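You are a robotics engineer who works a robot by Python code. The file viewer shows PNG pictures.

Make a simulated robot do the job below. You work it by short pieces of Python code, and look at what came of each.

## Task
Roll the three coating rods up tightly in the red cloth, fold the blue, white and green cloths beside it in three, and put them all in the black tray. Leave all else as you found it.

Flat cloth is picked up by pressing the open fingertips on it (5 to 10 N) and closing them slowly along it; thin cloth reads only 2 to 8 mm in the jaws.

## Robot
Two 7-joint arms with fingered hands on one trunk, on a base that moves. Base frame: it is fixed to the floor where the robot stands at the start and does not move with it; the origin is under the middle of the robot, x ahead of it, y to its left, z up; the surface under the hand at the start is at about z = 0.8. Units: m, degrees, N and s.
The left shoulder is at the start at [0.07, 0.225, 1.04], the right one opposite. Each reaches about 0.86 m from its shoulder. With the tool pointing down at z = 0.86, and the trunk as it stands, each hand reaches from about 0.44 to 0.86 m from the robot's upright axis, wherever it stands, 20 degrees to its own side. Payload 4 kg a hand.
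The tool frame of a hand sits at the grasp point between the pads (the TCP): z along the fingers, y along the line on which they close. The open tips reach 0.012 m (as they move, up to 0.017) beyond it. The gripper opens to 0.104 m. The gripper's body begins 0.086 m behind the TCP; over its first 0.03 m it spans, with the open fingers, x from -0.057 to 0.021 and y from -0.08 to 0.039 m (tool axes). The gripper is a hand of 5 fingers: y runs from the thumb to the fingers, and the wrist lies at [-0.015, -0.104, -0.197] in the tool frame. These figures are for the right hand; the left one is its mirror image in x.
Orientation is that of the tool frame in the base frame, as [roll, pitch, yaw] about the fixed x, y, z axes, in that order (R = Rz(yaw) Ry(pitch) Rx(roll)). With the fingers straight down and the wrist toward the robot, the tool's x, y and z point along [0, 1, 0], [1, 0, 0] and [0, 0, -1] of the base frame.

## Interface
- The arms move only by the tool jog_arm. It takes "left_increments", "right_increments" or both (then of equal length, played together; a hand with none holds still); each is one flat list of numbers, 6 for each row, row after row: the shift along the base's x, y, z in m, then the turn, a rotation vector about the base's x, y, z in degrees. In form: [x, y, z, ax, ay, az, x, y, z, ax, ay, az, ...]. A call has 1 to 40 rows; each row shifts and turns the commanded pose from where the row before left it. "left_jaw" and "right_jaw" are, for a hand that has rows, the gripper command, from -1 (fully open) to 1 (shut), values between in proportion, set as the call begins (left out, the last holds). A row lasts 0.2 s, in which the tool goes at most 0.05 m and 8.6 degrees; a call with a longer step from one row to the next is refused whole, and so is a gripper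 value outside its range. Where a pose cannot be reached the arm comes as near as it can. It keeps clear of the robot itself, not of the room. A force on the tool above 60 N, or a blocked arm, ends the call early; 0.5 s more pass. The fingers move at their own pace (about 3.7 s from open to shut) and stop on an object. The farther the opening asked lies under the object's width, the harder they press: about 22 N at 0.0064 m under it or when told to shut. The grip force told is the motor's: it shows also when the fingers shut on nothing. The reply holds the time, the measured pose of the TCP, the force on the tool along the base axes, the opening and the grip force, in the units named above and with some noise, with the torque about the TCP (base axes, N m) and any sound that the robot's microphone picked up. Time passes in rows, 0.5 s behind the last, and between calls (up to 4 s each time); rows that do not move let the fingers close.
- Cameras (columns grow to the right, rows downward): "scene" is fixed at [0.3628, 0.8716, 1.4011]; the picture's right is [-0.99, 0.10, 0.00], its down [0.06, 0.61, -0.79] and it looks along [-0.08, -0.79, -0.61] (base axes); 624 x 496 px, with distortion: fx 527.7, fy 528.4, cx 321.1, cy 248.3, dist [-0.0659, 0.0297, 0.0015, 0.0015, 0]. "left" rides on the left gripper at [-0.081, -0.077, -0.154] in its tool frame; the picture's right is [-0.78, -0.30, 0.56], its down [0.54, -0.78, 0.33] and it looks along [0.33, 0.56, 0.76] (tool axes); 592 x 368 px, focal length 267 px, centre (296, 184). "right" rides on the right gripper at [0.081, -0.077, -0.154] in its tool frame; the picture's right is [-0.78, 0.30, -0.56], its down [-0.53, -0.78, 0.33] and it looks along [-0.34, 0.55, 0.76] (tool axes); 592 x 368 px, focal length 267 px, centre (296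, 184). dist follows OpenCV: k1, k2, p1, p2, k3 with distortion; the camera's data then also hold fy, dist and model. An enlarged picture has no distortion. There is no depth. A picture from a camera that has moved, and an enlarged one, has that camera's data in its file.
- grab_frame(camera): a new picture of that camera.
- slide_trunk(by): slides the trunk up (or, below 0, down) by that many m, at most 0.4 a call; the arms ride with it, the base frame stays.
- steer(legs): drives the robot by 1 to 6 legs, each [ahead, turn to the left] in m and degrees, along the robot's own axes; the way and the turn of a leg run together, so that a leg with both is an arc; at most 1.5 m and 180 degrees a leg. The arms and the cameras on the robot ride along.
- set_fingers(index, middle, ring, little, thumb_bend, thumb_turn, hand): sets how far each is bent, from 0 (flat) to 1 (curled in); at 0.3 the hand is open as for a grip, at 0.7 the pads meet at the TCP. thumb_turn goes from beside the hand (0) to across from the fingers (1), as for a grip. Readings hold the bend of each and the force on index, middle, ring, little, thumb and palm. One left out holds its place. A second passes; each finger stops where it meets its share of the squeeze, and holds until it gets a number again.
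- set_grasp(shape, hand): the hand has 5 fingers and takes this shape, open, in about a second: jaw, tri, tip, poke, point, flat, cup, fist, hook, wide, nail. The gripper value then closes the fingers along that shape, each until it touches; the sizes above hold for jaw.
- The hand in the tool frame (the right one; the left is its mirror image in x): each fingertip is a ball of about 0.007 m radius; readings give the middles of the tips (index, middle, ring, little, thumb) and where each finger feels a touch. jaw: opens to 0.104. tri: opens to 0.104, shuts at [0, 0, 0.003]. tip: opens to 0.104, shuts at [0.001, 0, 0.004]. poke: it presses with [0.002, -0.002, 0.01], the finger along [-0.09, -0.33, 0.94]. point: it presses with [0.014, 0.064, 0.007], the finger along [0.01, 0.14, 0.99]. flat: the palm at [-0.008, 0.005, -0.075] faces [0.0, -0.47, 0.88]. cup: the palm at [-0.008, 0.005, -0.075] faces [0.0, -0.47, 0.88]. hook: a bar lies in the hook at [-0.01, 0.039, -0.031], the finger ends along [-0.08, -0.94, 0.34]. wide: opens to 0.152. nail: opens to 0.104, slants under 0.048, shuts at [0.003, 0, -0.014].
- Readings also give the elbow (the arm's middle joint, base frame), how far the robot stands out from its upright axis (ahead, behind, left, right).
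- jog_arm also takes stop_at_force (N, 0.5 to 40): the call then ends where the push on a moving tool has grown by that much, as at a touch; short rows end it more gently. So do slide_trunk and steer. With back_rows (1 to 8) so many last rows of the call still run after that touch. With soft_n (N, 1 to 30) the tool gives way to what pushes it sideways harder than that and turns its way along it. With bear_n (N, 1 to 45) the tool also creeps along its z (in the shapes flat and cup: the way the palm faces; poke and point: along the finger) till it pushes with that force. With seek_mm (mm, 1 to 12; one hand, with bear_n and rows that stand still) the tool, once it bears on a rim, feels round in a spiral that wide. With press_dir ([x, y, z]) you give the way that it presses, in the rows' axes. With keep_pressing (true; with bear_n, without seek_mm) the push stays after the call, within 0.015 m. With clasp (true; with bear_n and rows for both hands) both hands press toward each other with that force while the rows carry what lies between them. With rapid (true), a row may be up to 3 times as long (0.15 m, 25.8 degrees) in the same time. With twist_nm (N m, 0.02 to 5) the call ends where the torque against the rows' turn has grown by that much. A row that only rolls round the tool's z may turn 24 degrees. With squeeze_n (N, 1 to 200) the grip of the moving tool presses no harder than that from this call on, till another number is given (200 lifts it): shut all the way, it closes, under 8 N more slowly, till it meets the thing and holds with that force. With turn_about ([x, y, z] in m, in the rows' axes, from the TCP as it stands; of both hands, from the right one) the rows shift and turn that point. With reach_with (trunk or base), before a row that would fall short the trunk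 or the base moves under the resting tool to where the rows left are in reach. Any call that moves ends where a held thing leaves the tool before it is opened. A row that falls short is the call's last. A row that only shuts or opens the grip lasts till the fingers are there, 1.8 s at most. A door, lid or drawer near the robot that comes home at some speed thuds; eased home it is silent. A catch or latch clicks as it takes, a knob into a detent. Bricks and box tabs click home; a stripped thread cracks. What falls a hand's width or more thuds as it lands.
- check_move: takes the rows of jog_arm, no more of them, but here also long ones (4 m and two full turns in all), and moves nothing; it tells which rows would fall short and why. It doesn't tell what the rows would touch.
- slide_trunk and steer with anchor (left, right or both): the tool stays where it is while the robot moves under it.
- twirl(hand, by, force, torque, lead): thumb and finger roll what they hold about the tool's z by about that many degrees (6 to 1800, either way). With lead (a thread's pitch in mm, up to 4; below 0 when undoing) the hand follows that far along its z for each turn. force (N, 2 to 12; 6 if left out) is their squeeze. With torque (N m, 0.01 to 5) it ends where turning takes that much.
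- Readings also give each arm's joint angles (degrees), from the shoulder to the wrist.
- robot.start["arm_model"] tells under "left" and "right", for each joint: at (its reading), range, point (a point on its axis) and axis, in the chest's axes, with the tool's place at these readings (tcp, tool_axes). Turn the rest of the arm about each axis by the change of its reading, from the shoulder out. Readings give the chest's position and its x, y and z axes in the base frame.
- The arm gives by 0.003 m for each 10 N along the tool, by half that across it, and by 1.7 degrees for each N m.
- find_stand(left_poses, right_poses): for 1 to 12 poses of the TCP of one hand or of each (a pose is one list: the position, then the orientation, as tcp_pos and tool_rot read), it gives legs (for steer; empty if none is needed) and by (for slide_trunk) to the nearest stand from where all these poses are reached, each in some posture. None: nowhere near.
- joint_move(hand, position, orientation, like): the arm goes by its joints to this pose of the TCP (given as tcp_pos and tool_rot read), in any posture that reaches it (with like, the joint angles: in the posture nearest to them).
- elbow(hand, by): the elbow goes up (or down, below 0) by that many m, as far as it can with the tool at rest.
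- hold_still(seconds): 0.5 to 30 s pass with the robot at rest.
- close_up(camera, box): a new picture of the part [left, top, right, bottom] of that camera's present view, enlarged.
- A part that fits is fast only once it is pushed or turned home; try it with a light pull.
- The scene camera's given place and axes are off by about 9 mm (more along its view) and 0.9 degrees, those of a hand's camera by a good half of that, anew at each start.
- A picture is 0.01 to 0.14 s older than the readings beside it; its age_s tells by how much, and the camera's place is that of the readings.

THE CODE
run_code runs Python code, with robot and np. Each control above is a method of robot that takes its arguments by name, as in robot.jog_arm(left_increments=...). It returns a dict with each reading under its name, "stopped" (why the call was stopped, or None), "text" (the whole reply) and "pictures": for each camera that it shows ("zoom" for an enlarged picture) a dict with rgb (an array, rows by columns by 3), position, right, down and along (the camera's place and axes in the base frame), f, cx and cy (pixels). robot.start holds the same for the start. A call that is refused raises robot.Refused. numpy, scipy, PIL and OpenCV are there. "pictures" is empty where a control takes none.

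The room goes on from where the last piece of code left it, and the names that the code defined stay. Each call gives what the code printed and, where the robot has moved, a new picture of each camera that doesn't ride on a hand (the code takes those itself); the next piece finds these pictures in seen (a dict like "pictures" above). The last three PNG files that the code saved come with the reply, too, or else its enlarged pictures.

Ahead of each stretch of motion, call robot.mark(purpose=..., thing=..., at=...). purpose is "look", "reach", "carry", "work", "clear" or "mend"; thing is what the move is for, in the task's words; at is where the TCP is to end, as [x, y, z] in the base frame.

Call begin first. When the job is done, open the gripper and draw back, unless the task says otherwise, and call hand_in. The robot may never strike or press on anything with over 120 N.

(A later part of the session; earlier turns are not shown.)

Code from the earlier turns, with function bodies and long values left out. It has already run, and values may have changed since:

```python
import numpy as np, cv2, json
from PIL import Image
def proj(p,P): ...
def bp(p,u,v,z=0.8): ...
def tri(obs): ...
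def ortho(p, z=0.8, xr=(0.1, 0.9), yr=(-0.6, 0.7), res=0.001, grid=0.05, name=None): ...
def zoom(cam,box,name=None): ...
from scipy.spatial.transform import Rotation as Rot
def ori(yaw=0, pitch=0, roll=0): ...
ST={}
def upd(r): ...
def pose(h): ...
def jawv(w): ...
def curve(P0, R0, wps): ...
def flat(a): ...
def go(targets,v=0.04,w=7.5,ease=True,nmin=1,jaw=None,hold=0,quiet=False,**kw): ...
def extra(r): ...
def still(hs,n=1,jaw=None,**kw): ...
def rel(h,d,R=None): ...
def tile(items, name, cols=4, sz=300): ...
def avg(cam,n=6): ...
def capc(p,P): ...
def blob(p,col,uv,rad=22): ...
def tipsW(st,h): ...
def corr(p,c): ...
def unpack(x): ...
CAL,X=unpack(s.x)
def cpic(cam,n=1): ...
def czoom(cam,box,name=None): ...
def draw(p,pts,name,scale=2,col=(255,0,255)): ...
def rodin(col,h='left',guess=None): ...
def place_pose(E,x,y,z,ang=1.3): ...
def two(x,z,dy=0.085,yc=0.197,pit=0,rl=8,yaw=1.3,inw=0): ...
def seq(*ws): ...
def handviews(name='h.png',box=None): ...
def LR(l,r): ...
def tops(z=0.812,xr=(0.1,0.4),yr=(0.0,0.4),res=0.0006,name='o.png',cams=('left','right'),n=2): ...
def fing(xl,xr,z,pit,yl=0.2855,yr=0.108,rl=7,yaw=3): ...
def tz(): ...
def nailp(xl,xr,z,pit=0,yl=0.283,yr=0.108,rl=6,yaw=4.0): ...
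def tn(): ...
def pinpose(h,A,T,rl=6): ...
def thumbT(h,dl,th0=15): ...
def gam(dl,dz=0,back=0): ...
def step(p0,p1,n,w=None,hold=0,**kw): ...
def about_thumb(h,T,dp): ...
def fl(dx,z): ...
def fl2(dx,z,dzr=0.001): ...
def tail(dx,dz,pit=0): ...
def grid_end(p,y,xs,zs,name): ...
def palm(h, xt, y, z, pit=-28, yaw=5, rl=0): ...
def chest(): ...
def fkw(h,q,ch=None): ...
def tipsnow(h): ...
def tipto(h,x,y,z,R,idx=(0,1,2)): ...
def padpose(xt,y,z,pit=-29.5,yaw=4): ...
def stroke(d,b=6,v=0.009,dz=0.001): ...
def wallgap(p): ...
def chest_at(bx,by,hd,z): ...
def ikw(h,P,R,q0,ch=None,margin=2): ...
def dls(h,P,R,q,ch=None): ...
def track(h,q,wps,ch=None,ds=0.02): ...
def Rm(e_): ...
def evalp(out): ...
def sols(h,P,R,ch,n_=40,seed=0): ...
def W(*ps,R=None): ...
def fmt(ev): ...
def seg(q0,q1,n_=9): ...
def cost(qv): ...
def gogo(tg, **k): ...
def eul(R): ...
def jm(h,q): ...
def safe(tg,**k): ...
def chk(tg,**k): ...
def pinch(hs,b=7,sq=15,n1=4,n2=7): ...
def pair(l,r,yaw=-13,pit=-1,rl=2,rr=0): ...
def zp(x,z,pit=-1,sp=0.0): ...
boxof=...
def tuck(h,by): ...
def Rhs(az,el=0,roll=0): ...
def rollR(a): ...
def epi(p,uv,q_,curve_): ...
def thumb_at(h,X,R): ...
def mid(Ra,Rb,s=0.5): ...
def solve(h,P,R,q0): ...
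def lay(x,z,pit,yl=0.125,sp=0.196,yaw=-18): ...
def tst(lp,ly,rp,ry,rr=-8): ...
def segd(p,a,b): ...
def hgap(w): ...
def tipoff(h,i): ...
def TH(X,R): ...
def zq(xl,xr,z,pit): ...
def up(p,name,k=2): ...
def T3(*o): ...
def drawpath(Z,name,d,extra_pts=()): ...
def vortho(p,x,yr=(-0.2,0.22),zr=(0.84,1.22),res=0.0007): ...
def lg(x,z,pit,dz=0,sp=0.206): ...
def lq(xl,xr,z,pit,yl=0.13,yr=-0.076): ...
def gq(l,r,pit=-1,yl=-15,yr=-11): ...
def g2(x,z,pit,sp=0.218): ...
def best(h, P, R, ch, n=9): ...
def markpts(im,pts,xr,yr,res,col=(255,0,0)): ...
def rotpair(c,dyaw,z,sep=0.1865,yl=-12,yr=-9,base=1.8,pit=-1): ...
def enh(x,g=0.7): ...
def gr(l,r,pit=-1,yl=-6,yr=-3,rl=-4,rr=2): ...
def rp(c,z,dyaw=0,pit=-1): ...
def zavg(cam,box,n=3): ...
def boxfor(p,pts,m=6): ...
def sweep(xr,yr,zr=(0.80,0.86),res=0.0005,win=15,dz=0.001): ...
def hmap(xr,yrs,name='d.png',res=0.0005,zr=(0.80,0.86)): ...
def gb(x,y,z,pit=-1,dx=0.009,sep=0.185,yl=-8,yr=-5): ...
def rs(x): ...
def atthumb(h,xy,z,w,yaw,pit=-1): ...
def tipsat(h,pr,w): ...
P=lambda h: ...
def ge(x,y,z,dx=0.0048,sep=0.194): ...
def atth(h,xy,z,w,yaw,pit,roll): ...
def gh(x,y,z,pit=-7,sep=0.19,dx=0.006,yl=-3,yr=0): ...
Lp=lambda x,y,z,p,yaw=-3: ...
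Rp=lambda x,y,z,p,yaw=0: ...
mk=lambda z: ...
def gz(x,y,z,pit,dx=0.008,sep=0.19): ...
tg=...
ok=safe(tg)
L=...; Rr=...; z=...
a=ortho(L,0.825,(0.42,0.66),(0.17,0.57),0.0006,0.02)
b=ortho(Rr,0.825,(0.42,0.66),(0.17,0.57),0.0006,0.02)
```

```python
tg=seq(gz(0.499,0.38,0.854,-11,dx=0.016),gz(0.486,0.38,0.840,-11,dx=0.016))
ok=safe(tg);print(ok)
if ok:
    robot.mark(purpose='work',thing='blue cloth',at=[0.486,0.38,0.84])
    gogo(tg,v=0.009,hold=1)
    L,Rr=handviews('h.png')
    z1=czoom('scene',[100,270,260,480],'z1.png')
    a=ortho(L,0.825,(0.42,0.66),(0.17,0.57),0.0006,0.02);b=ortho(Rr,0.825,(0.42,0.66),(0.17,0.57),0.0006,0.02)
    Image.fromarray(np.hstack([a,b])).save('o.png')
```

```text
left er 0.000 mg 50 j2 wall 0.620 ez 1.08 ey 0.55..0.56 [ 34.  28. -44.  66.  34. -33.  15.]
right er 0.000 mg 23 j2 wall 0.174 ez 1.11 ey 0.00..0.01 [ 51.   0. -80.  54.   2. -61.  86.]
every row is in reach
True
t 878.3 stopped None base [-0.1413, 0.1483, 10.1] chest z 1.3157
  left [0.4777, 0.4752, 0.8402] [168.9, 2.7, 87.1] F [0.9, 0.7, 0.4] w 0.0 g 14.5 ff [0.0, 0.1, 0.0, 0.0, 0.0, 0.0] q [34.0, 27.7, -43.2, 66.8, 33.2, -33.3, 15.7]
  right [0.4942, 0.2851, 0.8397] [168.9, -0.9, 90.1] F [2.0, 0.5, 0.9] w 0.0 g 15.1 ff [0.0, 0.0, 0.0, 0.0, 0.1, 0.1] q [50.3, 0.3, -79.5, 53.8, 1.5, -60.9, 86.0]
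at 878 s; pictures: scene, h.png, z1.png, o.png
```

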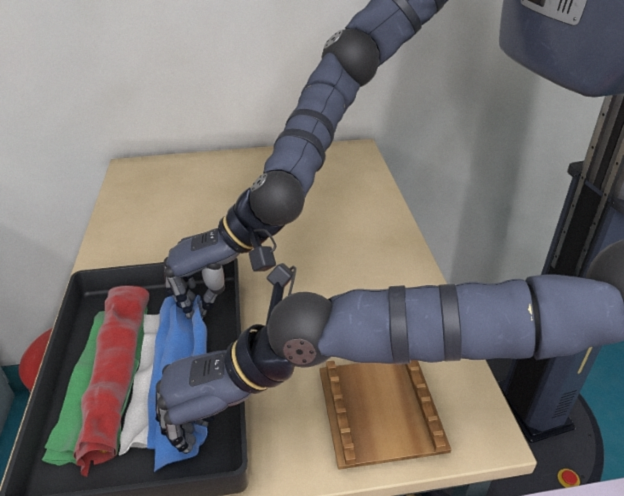

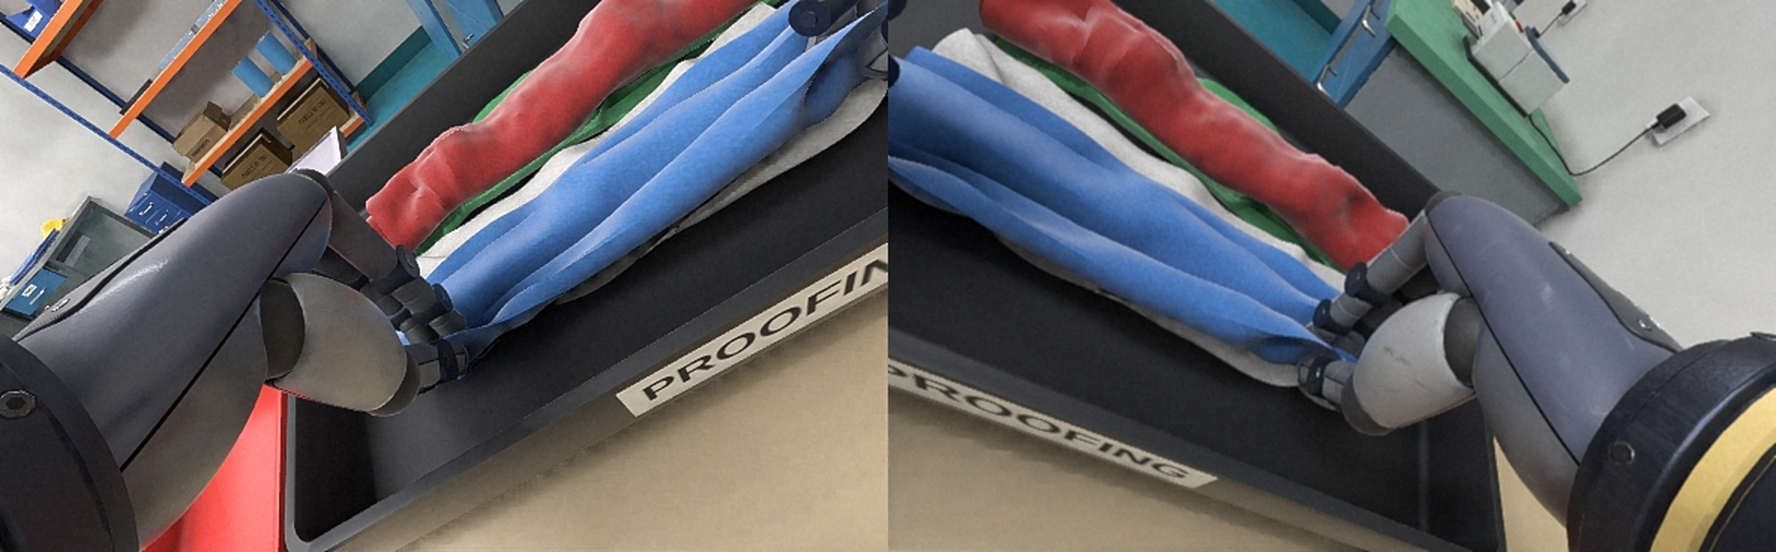

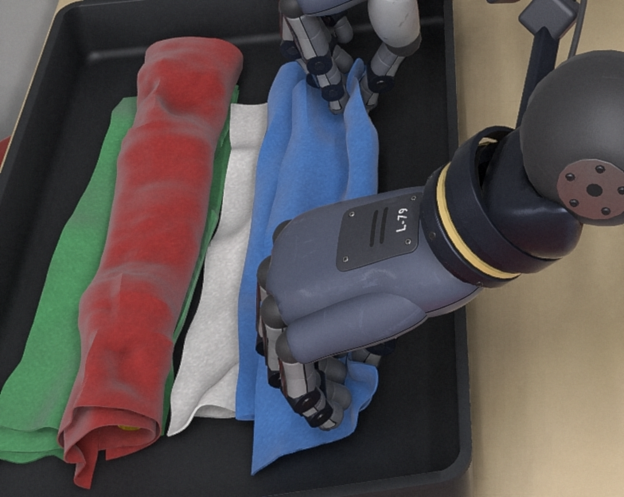

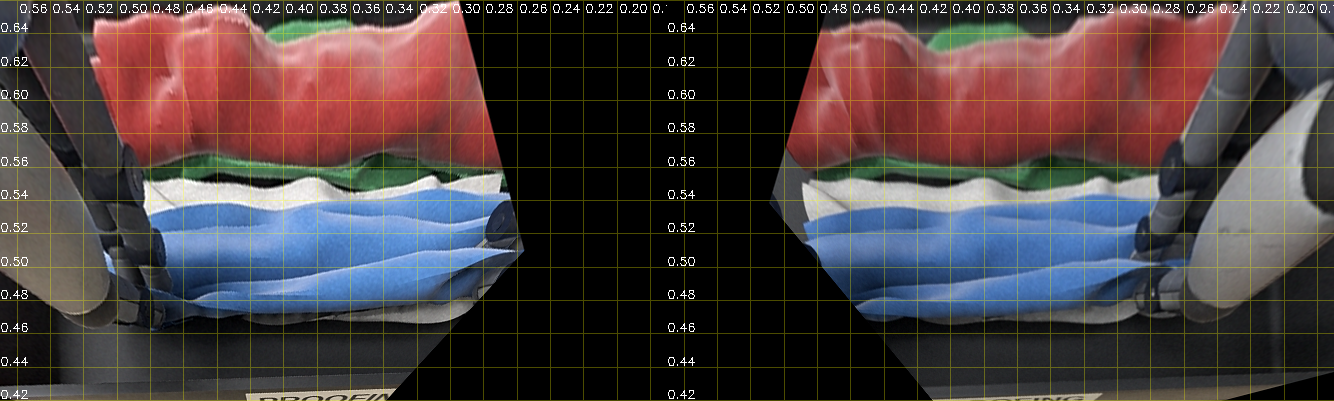

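```python
tg=seq(gz(0.480,0.38,0.837,-12,dx=0.014))
tg2=seq(gz(0.470,0.38,0.840,-12,dx=0.014))
tg3=seq(gz(0.462,0.38,0.858,-12,dx=0.014),gz(0.458,0.38,0.90,-12,dx=0.014))
print(safe(seq(gz(0.480,0.38,0.837,-12,dx=0.014),gz(0.470,0.38,0.840,-12,dx=0.014),gz(0.462,0.38,0.858,-12,dx=0.014),gz(0.458,0.38,0.90,-12,dx=0.014))))
robot.mark(purpose='work',thing='blue cloth',at=[0.48,0.38,0.837])
go(tg,v=0.005)
robot.mark(purpose='clear',thing='blue cloth',at=[0.458,0.38,0.90])
j=jawv(0.022)
gogo(tg2,v=0.0022,ease=False,jaw={'left':j,'right':j})
print(tipsW(ST,'left').round(3) if hasattr(tipsW(ST,'left'),'round') else tipsW(ST,'left'))
L,Rr=handviews('h.png')
z1=czoom('scene',[100,270,260,480],'z1.png')
```

```text
left er 0.000 mg 51 j2 wall 0.620 ez 1.07 ey 0.56..0.59 [ 31.  34. -40.  84.  31. -43.  21.]
right er 0.000 mg 24 j2 wall 0.174 ez 1.10 ey -0.03..0.00 [ 51.   6. -78.  73.   3. -74.  85.]
every row is in reach
True
t 879.2 stopped None base [-0.1413, 0.1483, 10.1] chest z 1.3157
  left [0.4737, 0.4751, 0.837] [168.2, 3.3, 87.0] F [0.9, 0.2, 1.0] w 0.0 g 14.7 ff [0.0, 0.0, 0.0, 0.0, 0.1, 0.1] q [32.9, 28.2, -42.9, 67.4, 33.3, -32.0, 15.9]
  right [0.487, 0.285, 0.8371] [168.2, -0.9, 90.1] F [1.6, -0.1, -0.1] w 0.0 g 15.1 ff [0.0, 0.0, 0.0, 0.1, 0.0, 0.0] q [49.4, 0.7, -80.0, 55.5, -0.2, -61.9, 87.4]
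t 880.7 stopped None base [-0.1413, 0.1483, 10.1] chest z 1.3154
  left [0.4627, 0.4752, 0.8396] [167.7, 2.8, 87.1] F [0.1, 0.6, 0.5] w 0.0232 g 0.0 ff [0.1, 0.0, 0.1, 0.0, 0.1, 0.0] q [30.6, 29.5, -41.7, 71.3, 30.6, -32.8, 17.9]
  right [0.4769, 0.2843, 0.8407] [167.7, -0.9, 90.0] F [1.5, -0.4, -1.2] w 0.0227 g 0.0 ff [0.0, 0.0, 0.1, 0.0, 0.0, 0.0] q [49.4, 2.1, -81.6, 59.3, -0.3, -64.4, 89.1]
[[0.482 0.468 0.841]
 [0.483 0.485 0.839]
 [0.483 0.501 0.843]
 [0.482 0.517 0.854]
 [0.445 0.476 0.833]]
at 881 s; pictures: scene, h.png, z1.png
```

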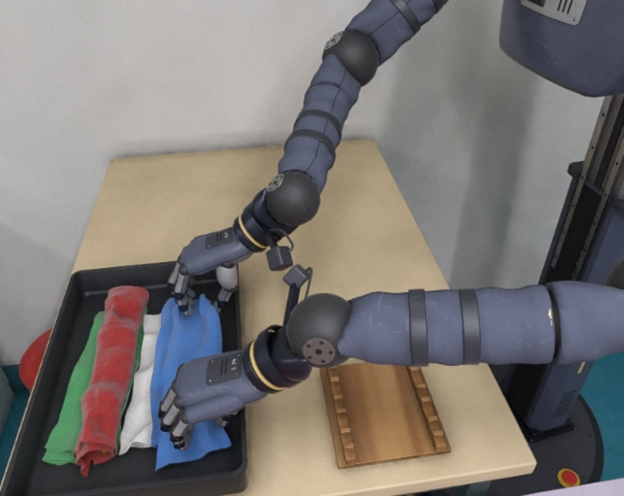

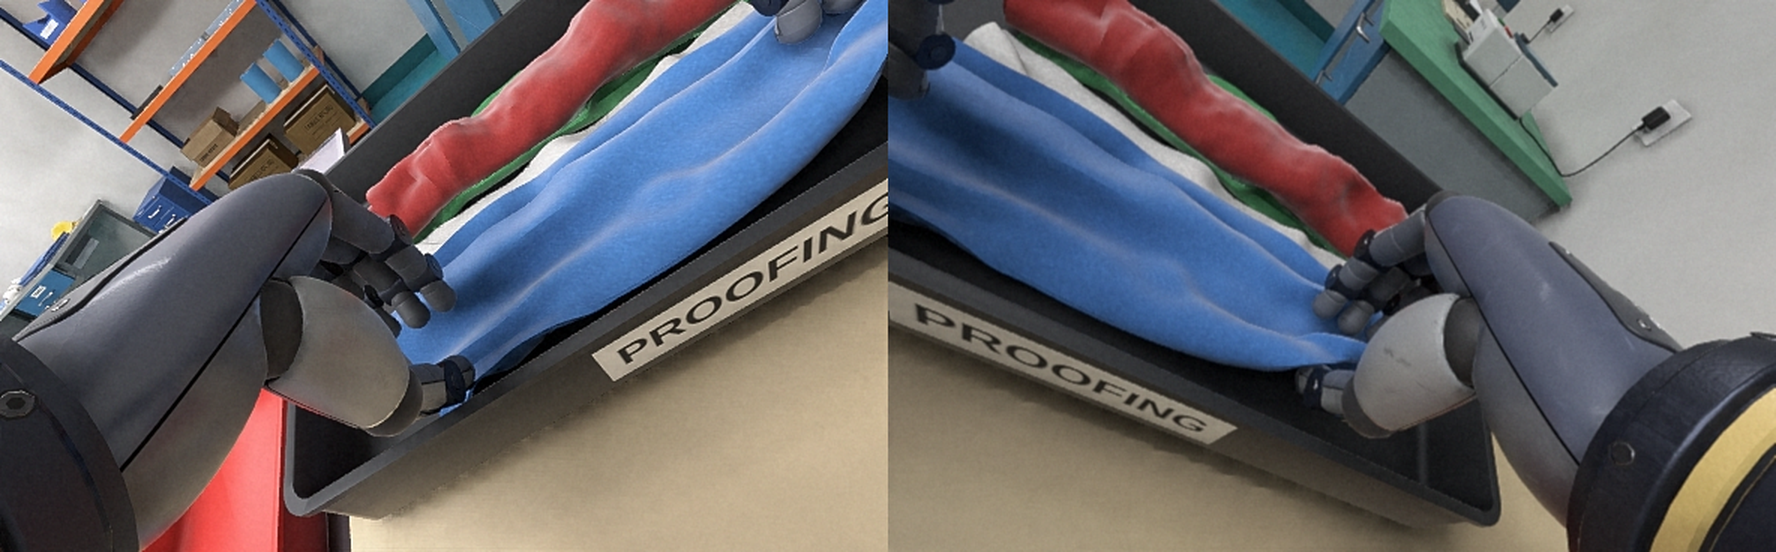

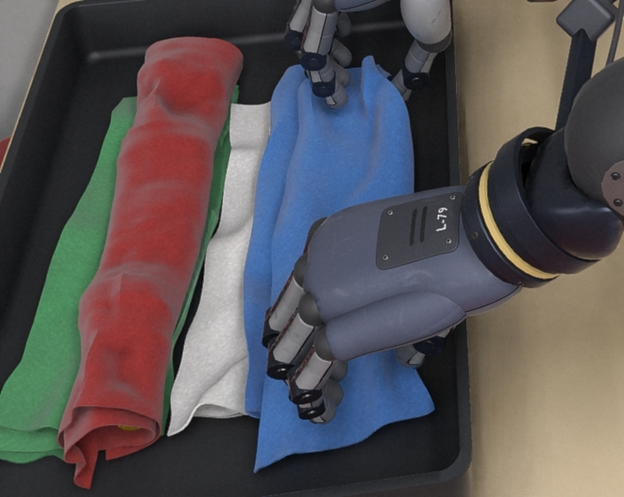

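```python
tg=seq(gz(0.470,0.38,0.875,-12,dx=0.014),gz(0.455,0.38,0.93,-12,dx=0.014),gz(0.42,0.38,0.98,-12,dx=0.014))
ok=safe(tg);print(ok)
if ok:
    robot.mark(purpose='clear',thing='blue cloth',at=[0.42,0.38,0.98])
    gogo(tg,v=[0.012,0.025,0.03],hold=1)
    L,Rr=handviews('h.png')
    z1=czoom('scene',[40,270,260,496],'z1.png')
    S=cpic('scene')
    a=ortho(L,0.822,(0.40,0.70),(0.17,0.57),0.0007,0.02);b=ortho(Rr,0.822,(0.40,0.70),(0.17,0.57),0.0007,0.02);c=ortho(z1,0.822,(0.40,0.70),(0.17,0.57),0.0007,0.02)
    Image.fromarray(np.hstack([a,b,c])).save('o.png')
```

```text
left er 0.000 mg 42 j4 wall 0.620 ez 1.07 ey 0.57..0.62 [ 30.  42. -36. 102.  34. -55.  27.]
right er 0.000 mg 26 j6 wall 0.174 ez 1.11 ey -0.04..-0.01 [ 55.   9. -77.  89.   7. -89.  84.]
every row is in reach
True
t 883.3 stopped None base [-0.1413, 0.1483, 10.1] chest z 1.3154
  left [0.4125, 0.475, 0.9802] [168.1, 3.1, 86.7] F [-0.7, -0.5, 1.6] w 0.0232 g 0.0 ff [0.1, 0.0, 0.1, 0.0, 0.1, 0.0] q [30.2, 43.2, -36.9, 101.7, 34.3, -54.0, 27.5]
  right [0.4262, 0.285, 0.9797] [168.1, -1.4, 90.0] F [-1.0, -0.8, 0.4] w 0.0227 g 0.0 ff [0.0, 0.1, 0.0, 0.1, 0.0, 0.0] q [55.2, 8.9, -76.8, 89.8, 6.9, -89.3, 83.7]
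at 883 s; pictures: scene, h.png, z1.png, o.png
```

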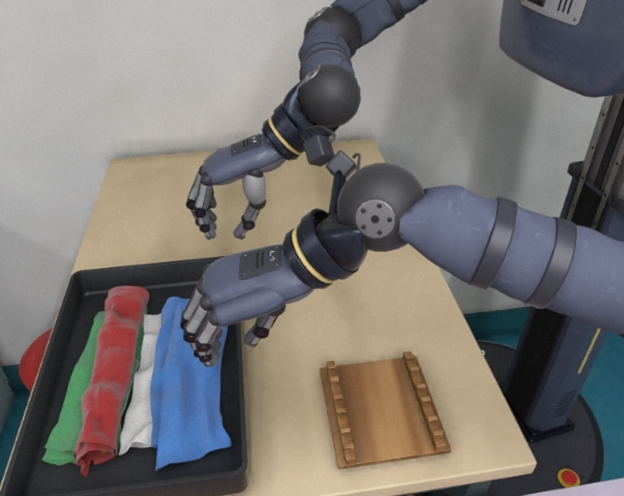

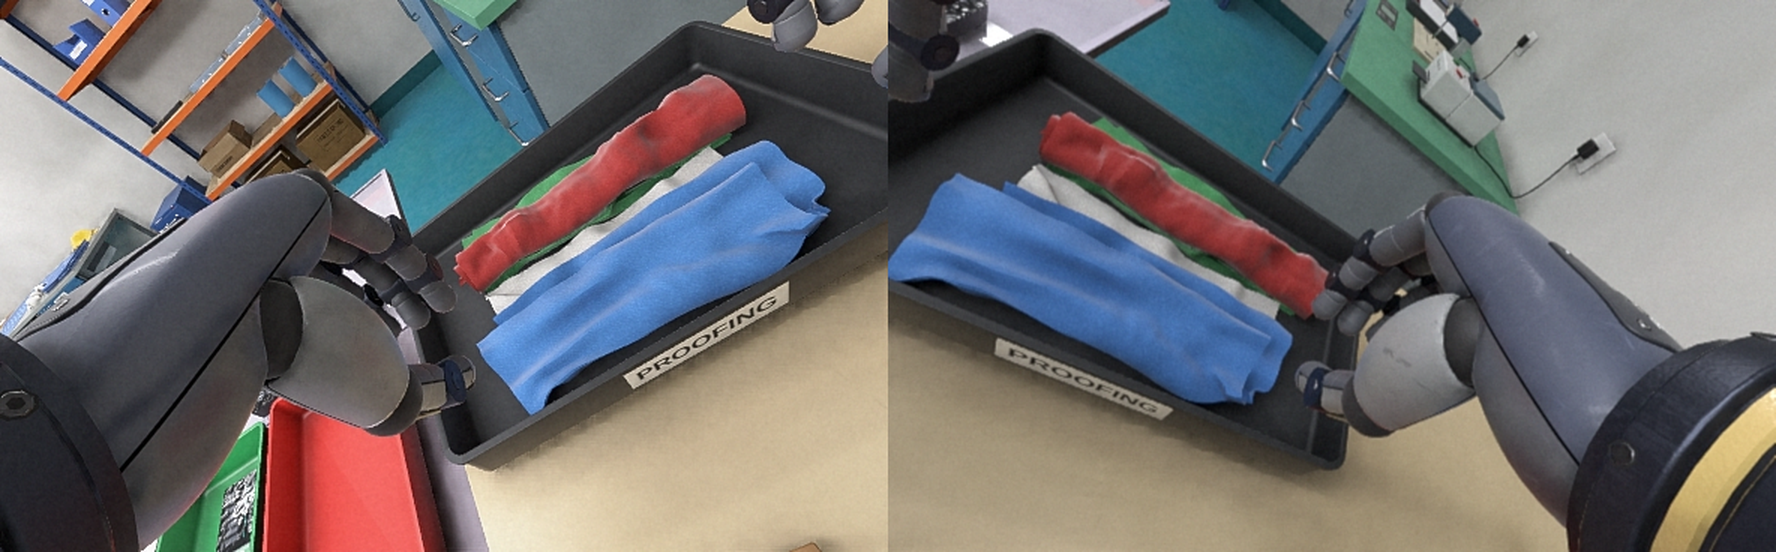

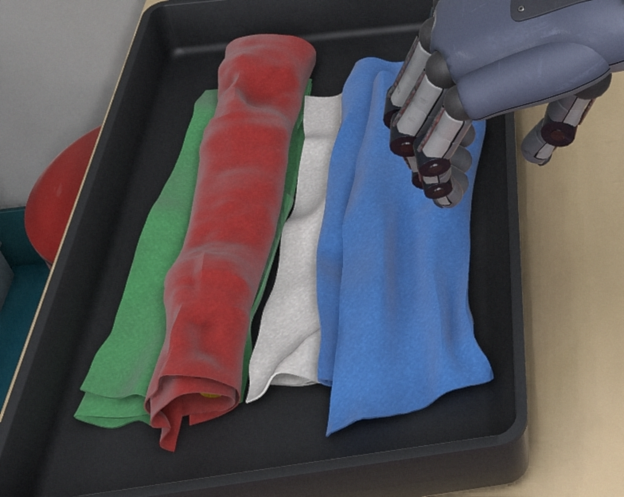

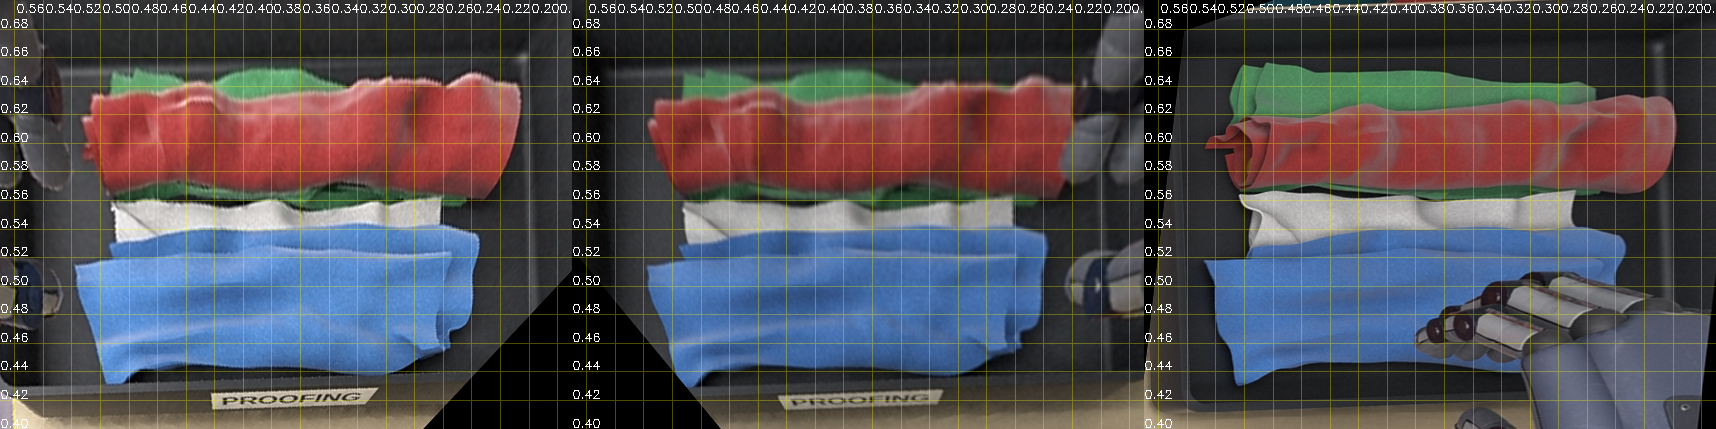

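```python
p0=robot.start['pictures']['scene']
try:
    p0c=corr(p0,CAL['S'])
except Exception as e:
    print(e);p0c=p0
im=ortho(p0c,0.803,(0.05,0.75),(-0.32,0.6),0.001,0.05,'o0.png')
zl=czoom('left',[300,70,580,300]);zr=czoom('right',[0,90,300,300])
res=0.0004
ims=[ortho(p,0.82,(0.42,0.58),(0.22,0.55),res,0.02) for p in (zl,zr)]
Image.fromarray(np.vstack(ims)).save('o.png')
for p in (zl,zr):
    a=ortho(p,0.82,(0.42,0.58),(0.2,0.56),res,0).astype(int)
    m=(a[...,2]>a[...,0]+35)&(a[...,2]>80)
    print('area',m.sum()*res*res,'widths',[round(m[:,int((0.56-y)/res)].sum()*res,3) for y in (0.49,0.45,0.41,0.37,0.33,0.29,0.27)])
```

```text
area 0.0256368 widths [np.float64(0.1), np.float64(0.093), np.float64(0.097), np.float64(0.096), np.float64(0.104), np.float64(0.1), np.float64(0.09)]
area 0.025392 widths [np.float64(0.102), np.float64(0.094), np.float64(0.096), np.float64(0.096), np.float64(0.104), np.float64(0.099), np.float64(0.09)]
at 883 s; pictures: o0.png, o.png
```

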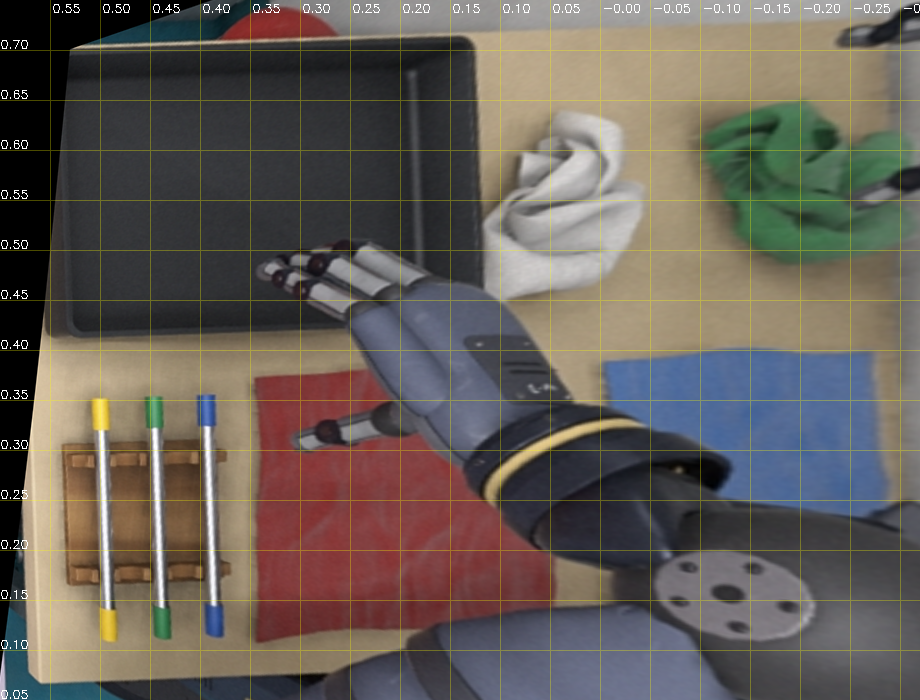

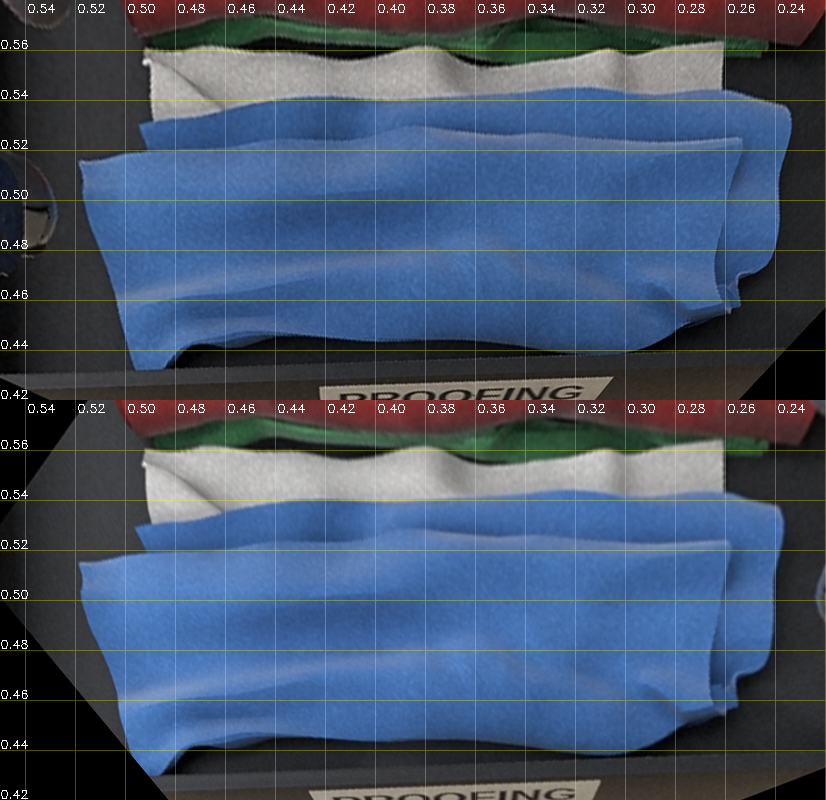

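```python
zl=czoom('left',[300,190,440,290],'z1.png');zr=czoom('right',[130,190,290,290],'z2.png');zs=czoom('scene',[140,390,250,480],'z3.png')
```

```text
at 883 s; pictures: z1.png, z2.png, z3.png
```

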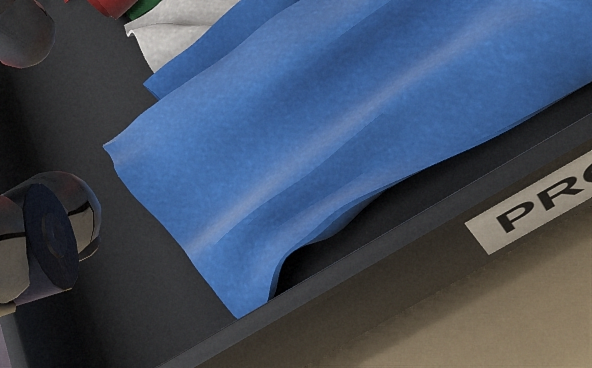

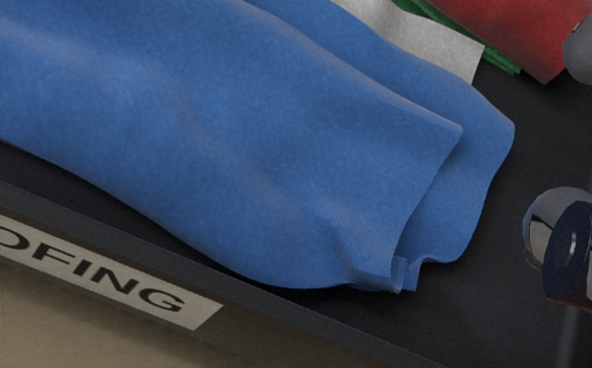

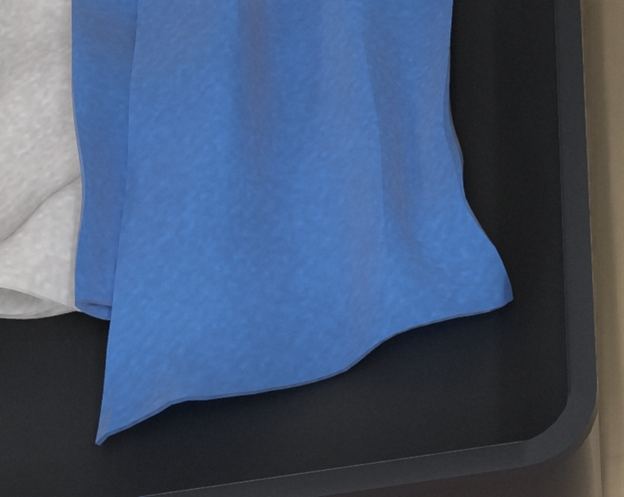

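```python
print('L corner',tri([(zs,512,300),(zl,243,319)]))
print('L kink',tri([(zs,465,192),(zl,292,250)]))
print('flap L corner',tri([(zs,98,443),(zl,104,146)]))
print('far fold L',tri([(zs,76,303),(zl,144,82)]))
zl2=czoom('left',[470,80,592,200],'z1.png')
print('rim inner', [bp(zs,u,v,0.85).round(3) for u,v in ((557,20),(562,200),(567,380))], 'outer',[bp(zs,u,v,0.85).round(3) for u,v in ((580,20),(588,200),(595,380))])
print('rim inner R', [bp(zr,u,v,0.85).round(3) for u,v in ((100,222),(250,285),(400,345))])
for zz in (0.808,0.815,0.825):
    print(zz,[bp(zr,u,v,zz).round(3) for u,v in ((60,172),(170,232),(270,288),(345,284),(402,292))])
```

```text
L corner (array([0.43321729, 0.49707913, 0.81095879]), [0.001723111385217621, 0.001723111385217687])
L kink (array([0.44339402, 0.47177031, 0.816502  ]), [0.0011395634149361533, 0.0011395634149364445])
flap L corner (array([0.52088885, 0.52133942, 0.81049774]), [0.0004052987653970798, 0.00040529876539695627])
far fold L (array([0.52760727, 0.49343245, 0.82162567]), [0.0009286142788984826, 0.0009286142788983548])
rim inner [array([0.418, 0.452, 0.85 ]), array([0.417, 0.5  , 0.85 ]), array([0.415, 0.542, 0.85 ])] outer [array([0.413, 0.453, 0.85 ]), array([0.411, 0.5  , 0.85 ]), array([0.41 , 0.543, 0.85 ])]
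rim inner R [array([0.423, 0.352, 0.85 ]), array([0.424, 0.311, 0.85 ]), array([0.426, 0.264, 0.85 ])]
0.808 [array([0.448, 0.368, 0.808]), array([0.446, 0.332, 0.808]), array([0.443, 0.297, 0.808]), array([0.455, 0.274, 0.808]), array([0.461, 0.255, 0.808])]
0.815 [array([0.445, 0.368, 0.815]), array([0.443, 0.332, 0.815]), array([0.44 , 0.298, 0.815]), array([0.452, 0.276, 0.815]), array([0.458, 0.257, 0.815])]
0.825 [array([0.441, 0.368, 0.825]), array([0.439, 0.333, 0.825]), array([0.436, 0.3  , 0.825]), array([0.447, 0.279, 0.825]), array([0.453, 0.26 , 0.825])]
at 883 s; pictures: z1.png
```

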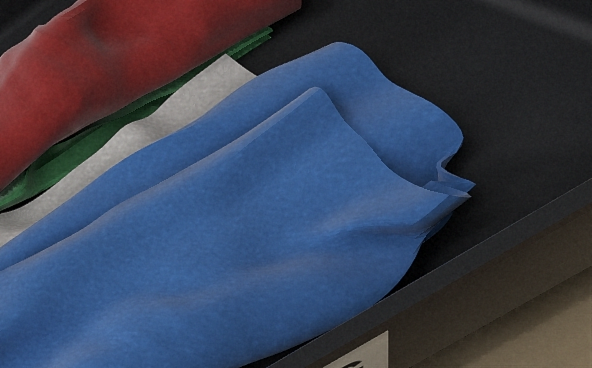

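```python
zt=czoom('scene',[175,150,305,255])
P,R=pose('right')
# resample onto the tool's y-z plane (x_tool=0)
res=0.0003;ys=np.arange(0.07,-0.10,-res);zs_=np.arange(-0.14,0.025,res)
Z,Y=np.meshgrid(zs_,ys,indexing='ij');W=P+np.stack([0*Y,Y,Z],-1)@R.T
uv=proj(zt,W).astype(np.float32);im=np.ascontiguousarray(cv2.remap(zt['rgb'],uv[...,0],uv[...,1],cv2.INTER_CUBIC))
for y in np.arange(-0.09,0.07,0.01):
    c=int((0.07-y)/res);cv2.line(im,(c,0),(c,im.shape[0]),(255,255,0),1) if abs(y*100)%2<0.01 or abs(abs(y*100)%2-2)<0.01 else None;cv2.putText(im,'%d'%round(y*1000),(c,10),0,0.35,(255,0,0),1)
for zq in np.arange(-0.14,0.025,0.02):
    r=int((zq+0.14)/res);cv2.line(im,(0,r),(im.shape[1],r),(255,255,0),1);cv2.putText(im,'%d'%round(zq*1000),(0,r-2),0,0.35,(255,0,0),1)
for t in ST['right_fingertips']: cv2.circle(im,(int((0.07-t[1])/res),int((t[2]+0.14)/res)),int(0.007/res),(0,255,0),1)
Image.fromarray(im).resize((im.shape[1]*3//2,im.shape[0]*3//2)).save('t.png');print(ST['right_fingertips'],ST['left_fingertips'])
```

```text
[[0.0061, 0.0178, 0.0047], [-0.0109, 0.018, 0.0036], [-0.0267, 0.0187, 0.0015], [-0.0427, 0.0203, -0.012], [0.0003, -0.0193, 0.003]] [[-0.006, 0.0191, 0.0035], [0.0107, 0.0191, 0.0039], [0.0268, 0.0192, -0.0004], [0.0419, 0.0204, -0.0123], [0.0007, -0.0191, 0.003]]
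at 883 s; pictures: t.png
```

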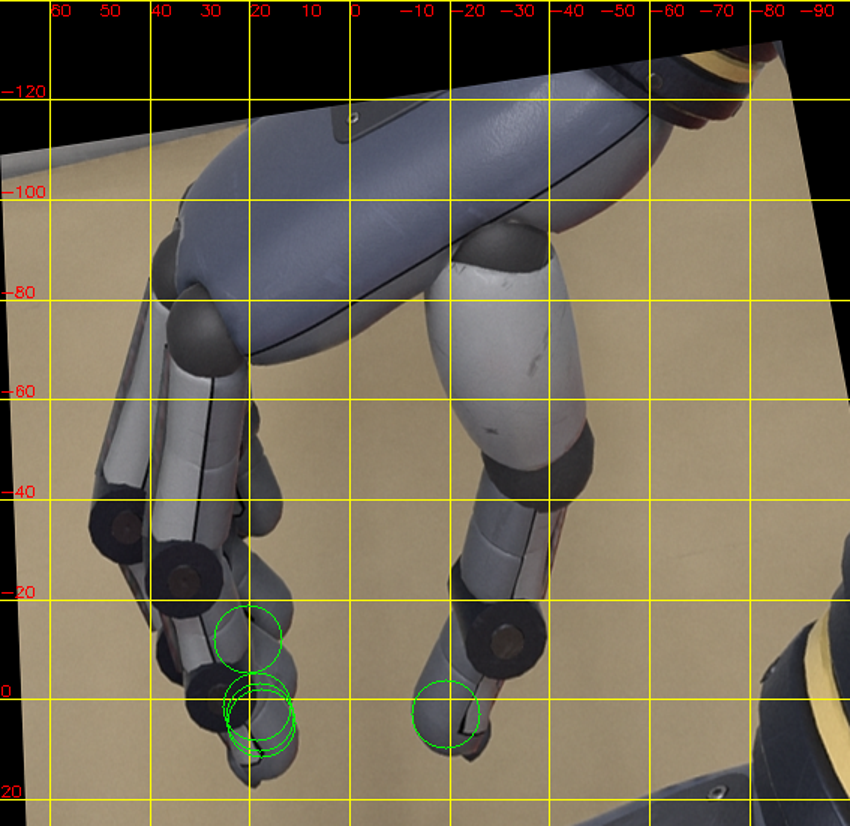

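```python
s0=robot.start
P=np.array(s0['left_tcp_pos']);R=Rot.from_euler('xyz',s0['left_tool_rot'],degrees=True).as_matrix();print(P,s0['left_tool_rot'],s0['left_fingertips'],s0['left_gripper_width'])
def toolview(p,P,R,tips,name):
    res=0.0003;ys=np.arange(0.09,-0.10,-res);zs_=np.arange(-0.14,0.025,res)
    Z,Y=np.meshgrid(zs_,ys,indexing='ij');W=P+np.stack([0*Y,Y,Z],-1)@R.T
    uv=proj(p,W).astype(np.float32);im=np.ascontiguousarray(cv2.remap(p['rgb'],uv[...,0],uv[...,1],cv2.INTER_CUBIC))
    for k in range(-8,9,2):
        c=int((0.09-k/100)/res);cv2.line(im,(c,0),(c,im.shape[0]),(255,255,0),1);cv2.putText(im,'%d'%(k*10),(c,10),0,0.35,(255,0,0),1)
    for zq in np.arange(-0.14,0.025,0.02):
        r=int((zq+0.14)/res);cv2.line(im,(0,r),(im.shape[1],r),(255,255,0),1);cv2.putText(im,'%d'%round(zq*1000),(0,r-2),0,0.35,(255,0,0),1)
    for t in tips: cv2.circle(im,(int((0.09-t[1])/res),int((t[2]+0.14)/res)),int(0.007/res),(0,255,0),1)
    Image.fromarray(im).resize((im.shape[1]*3//2,im.shape[0]*3//2)).save(name)
toolview(p0c,P,R,s0['left_fingertips'],'t.png')
```

```text
[0.3847 0.4631 0.9788] [179.8, -0.1, 89.8] [[-0.0064, 0.0581, 0.0033], [0.0108, 0.0594, 0.0043], [0.0276, 0.0606, 0.0002], [0.0435, 0.0571, -0.0194], [0.0002, -0.059, 0.0021]] 0.1037
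at 883 s; pictures: t.png
```

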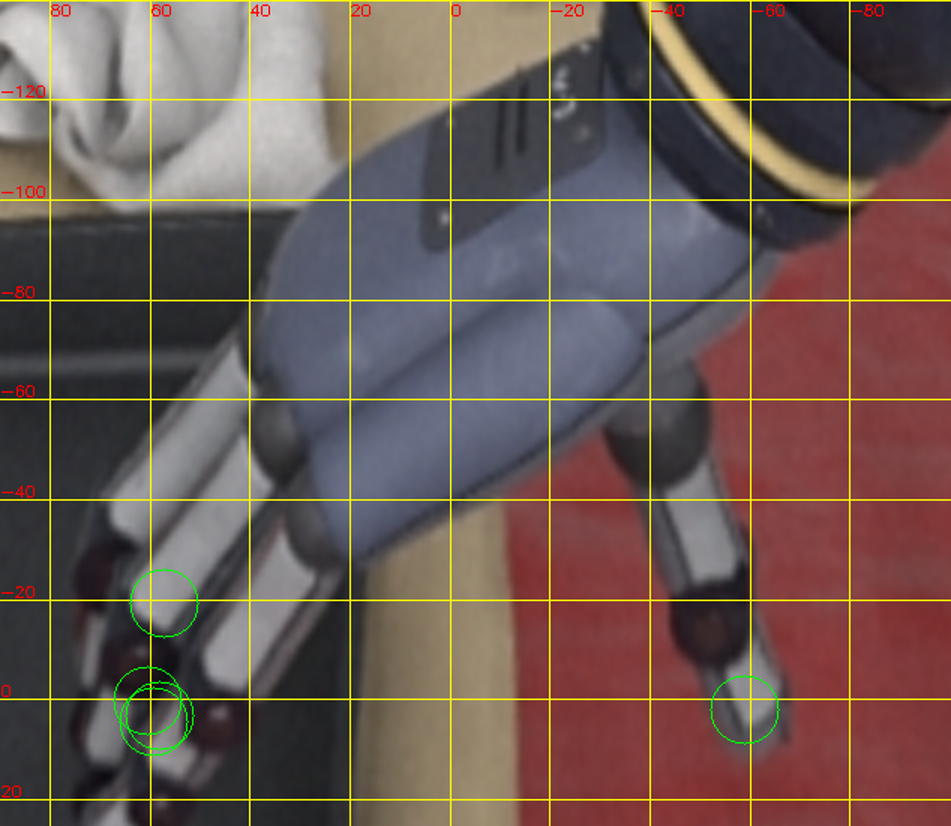

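```python
def byth(h,T,w,pit):
    yaw,roll=(-3,-3) if h=='left' else (0,1)
    R=ori(yaw,pit,roll);return (np.array(T,float)-R@np.array([0,-(w/2+0.0076),0.0026]),R)
def th2(dx,z,w,pit): return LR(byth('left',(0.433+dx,0.465,z),w,pit),byth('right',(0.4415+dx,0.274,z),w,pit))
w0=0.085
A=th2(0.002,0.885,w0,-16);B=th2(0.001,0.855,w0,-16);C=th2(0,0.826,w0,-16)
for h in C: print(h,C[h][0].round(4),tipsat(h,C[h],w0).round(3).tolist())
tg=seq(A,B,C);ok=safe(tg);print(ok,hgap(C))
if ok:
    robot.mark(purpose='mend',thing='blue cloth',at=[0.485,0.37,0.84])
    j=jawv(w0)
    gogo(seq(A,B),v=[0.013,0.009],jaw={'left':j,'right':j})
    print(tipsW(ST,'left').round(4).tolist(),tipsW(ST,'right').round(4).tolist())
    L,Rr=handviews('h.png')
    z1=czoom('scene',[130,260,270,480],'z1.png')
```

```text
left [0.4804 0.4634 0.8423] [[0.529, 0.455, 0.853], [0.53, 0.472, 0.851], [0.53, 0.489, 0.855], [0.433, 0.465, 0.826]]
right [0.4889 0.2737 0.8423] [[0.537, 0.28, 0.853], [0.538, 0.263, 0.852], [0.537, 0.246, 0.856], [0.441, 0.274, 0.826]]
left er 0.000 mg 46 j4 wall 0.620 ez 1.07 ey 0.55..0.61 [ 31.  27. -42.  69.  27. -28.  20.]
right er 0.000 mg 26 j2 wall 0.174 ez 1.10 ey -0.04..-0.01 [ 49.   3. -83.  60.  -4. -63.  92.]
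every row is in reach
True [0.013 0.081 0.08 ]
t 886.3 stopped None base [-0.1413, 0.1483, 10.1] chest z 1.316
  left [0.4811, 0.4624, 0.8717] [164.0, 3.0, 87.1] F [1.6, 0.6, 1.6] w 0.0857 g 0.1 ff [0.1, 0.0, 0.0, 0.0, 0.1, 0.0] q [31.6, 28.7, -40.8, 74.1, 26.8, -33.5, 21.3]
  right [0.4901, 0.2742, 0.8713] [164.0, -0.7, 90.0] F [-0.1, -1.0, 2.0] w 0.0857 g 0.0 ff [0.0, 0.2, 0.0, 0.1, 0.0, 0.0] q [50.4, 5.0, -80.5, 64.8, -2.9, -67.2, 88.7]
[[0.5289, 0.4542, 0.8815], [0.5305, 0.4712, 0.881], [0.5309, 0.4883, 0.8842], [0.5253, 0.5033, 0.896], [0.4334, 0.4641, 0.8554]] [[0.5384, 0.2802, 0.8813], [0.539, 0.2631, 0.8813], [0.5383, 0.2452, 0.8846], [0.5335, 0.2311, 0.8988], [0.4422, 0.2747, 0.8544]]
at 886 s; pictures: scene, h.png, z1.png
```

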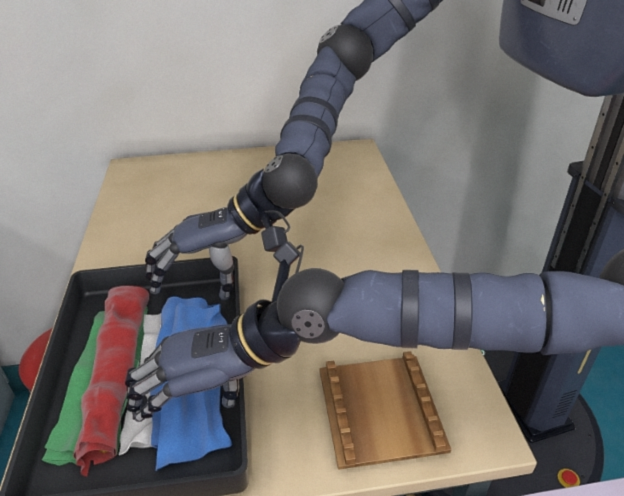

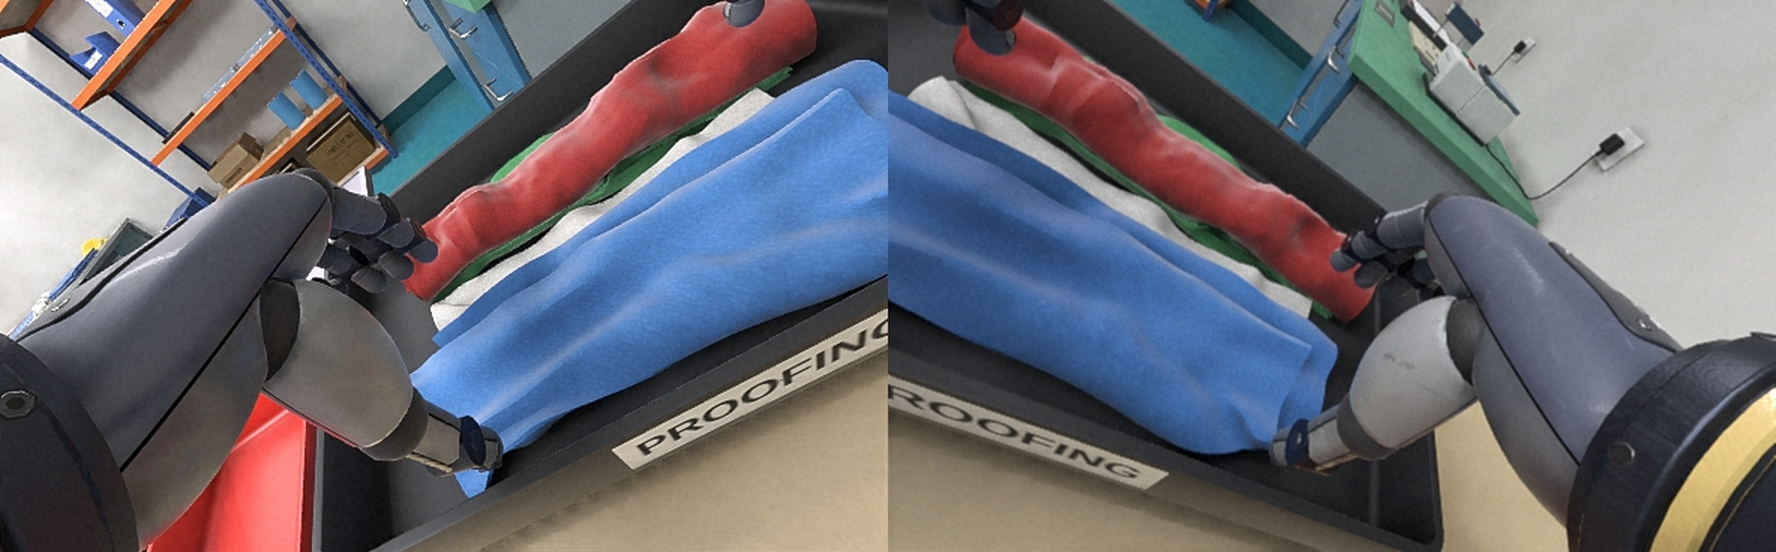

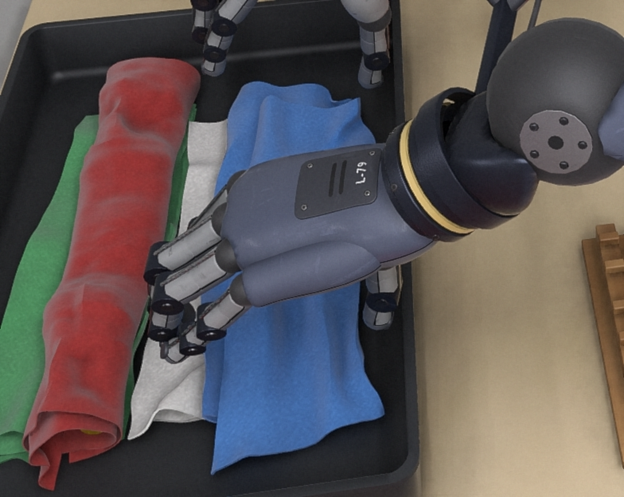

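```python
tg=seq(th2(0.0005,0.825,w0,-16),th2(0.0005,0.8145,w0,-16))
r=go(tg,v=[0.006,0.003],stop_at_force=6)
print(tipsW(ST,'left').round(4).tolist(),tipsW(ST,'right').round(4).tolist())
def thumbviews(name='t.png',hw=55):
    ims=[]
    for h in ('left','right'):
        p=cpic(h);T=tipsW(ST,h)[4]+np.array([0.012,0,0.005]);q=zoom(h,boxof(p,T,hw));ims.append(q['rgb'])
    S=cpic('scene');ss=[]
    for h in ('left','right'):
        T=tipsW(ST,h)[4]+np.array([0.03,0,0.005]);q=zoom('scene',boxof(S,T,52));ss.append(np.array(Image.fromarray(q['rgb']).resize((592,471))))
    Image.fromarray(np.vstack([np.hstack(ims),np.hstack(ss)])).save(name)
thumbviews()
```

```text
t 888.7 stopped None base [-0.1413, 0.1483, 10.1] chest z 1.3153
  left [0.4814, 0.4639, 0.8311] [164.1, 3.0, 87.2] F [0.0, -0.4, 2.0] w 0.0857 g 0.0 ff [0.0, 0.0, 0.0, 0.0, 0.7, 0.1] q [31.2, 26.1, -42.1, 66.2, 27.2, -26.9, 19.1]
  right [0.4897, 0.274, 0.8308] [163.9, -1.2, 90.0] F [-1.1, 0.1, 1.5] w 0.0857 g 0.1 ff [0.0, 0.0, 0.0, 0.0, 0.0, 0.0] q [48.4, 2.5, -82.6, 56.9, -5.6, -61.4, 92.9]
[[0.5292, 0.4558, 0.8408], [0.5308, 0.4728, 0.8403], [0.5312, 0.4899, 0.8435], [0.5256, 0.5049, 0.8553], [0.4342, 0.4656, 0.8146]] [[0.538, 0.2799, 0.8409], [0.5386, 0.2628, 0.8408], [0.5379, 0.2449, 0.8439], [0.533, 0.2306, 0.858], [0.4418, 0.2747, 0.8138]]
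at 889 s; pictures: scene, t.png
```

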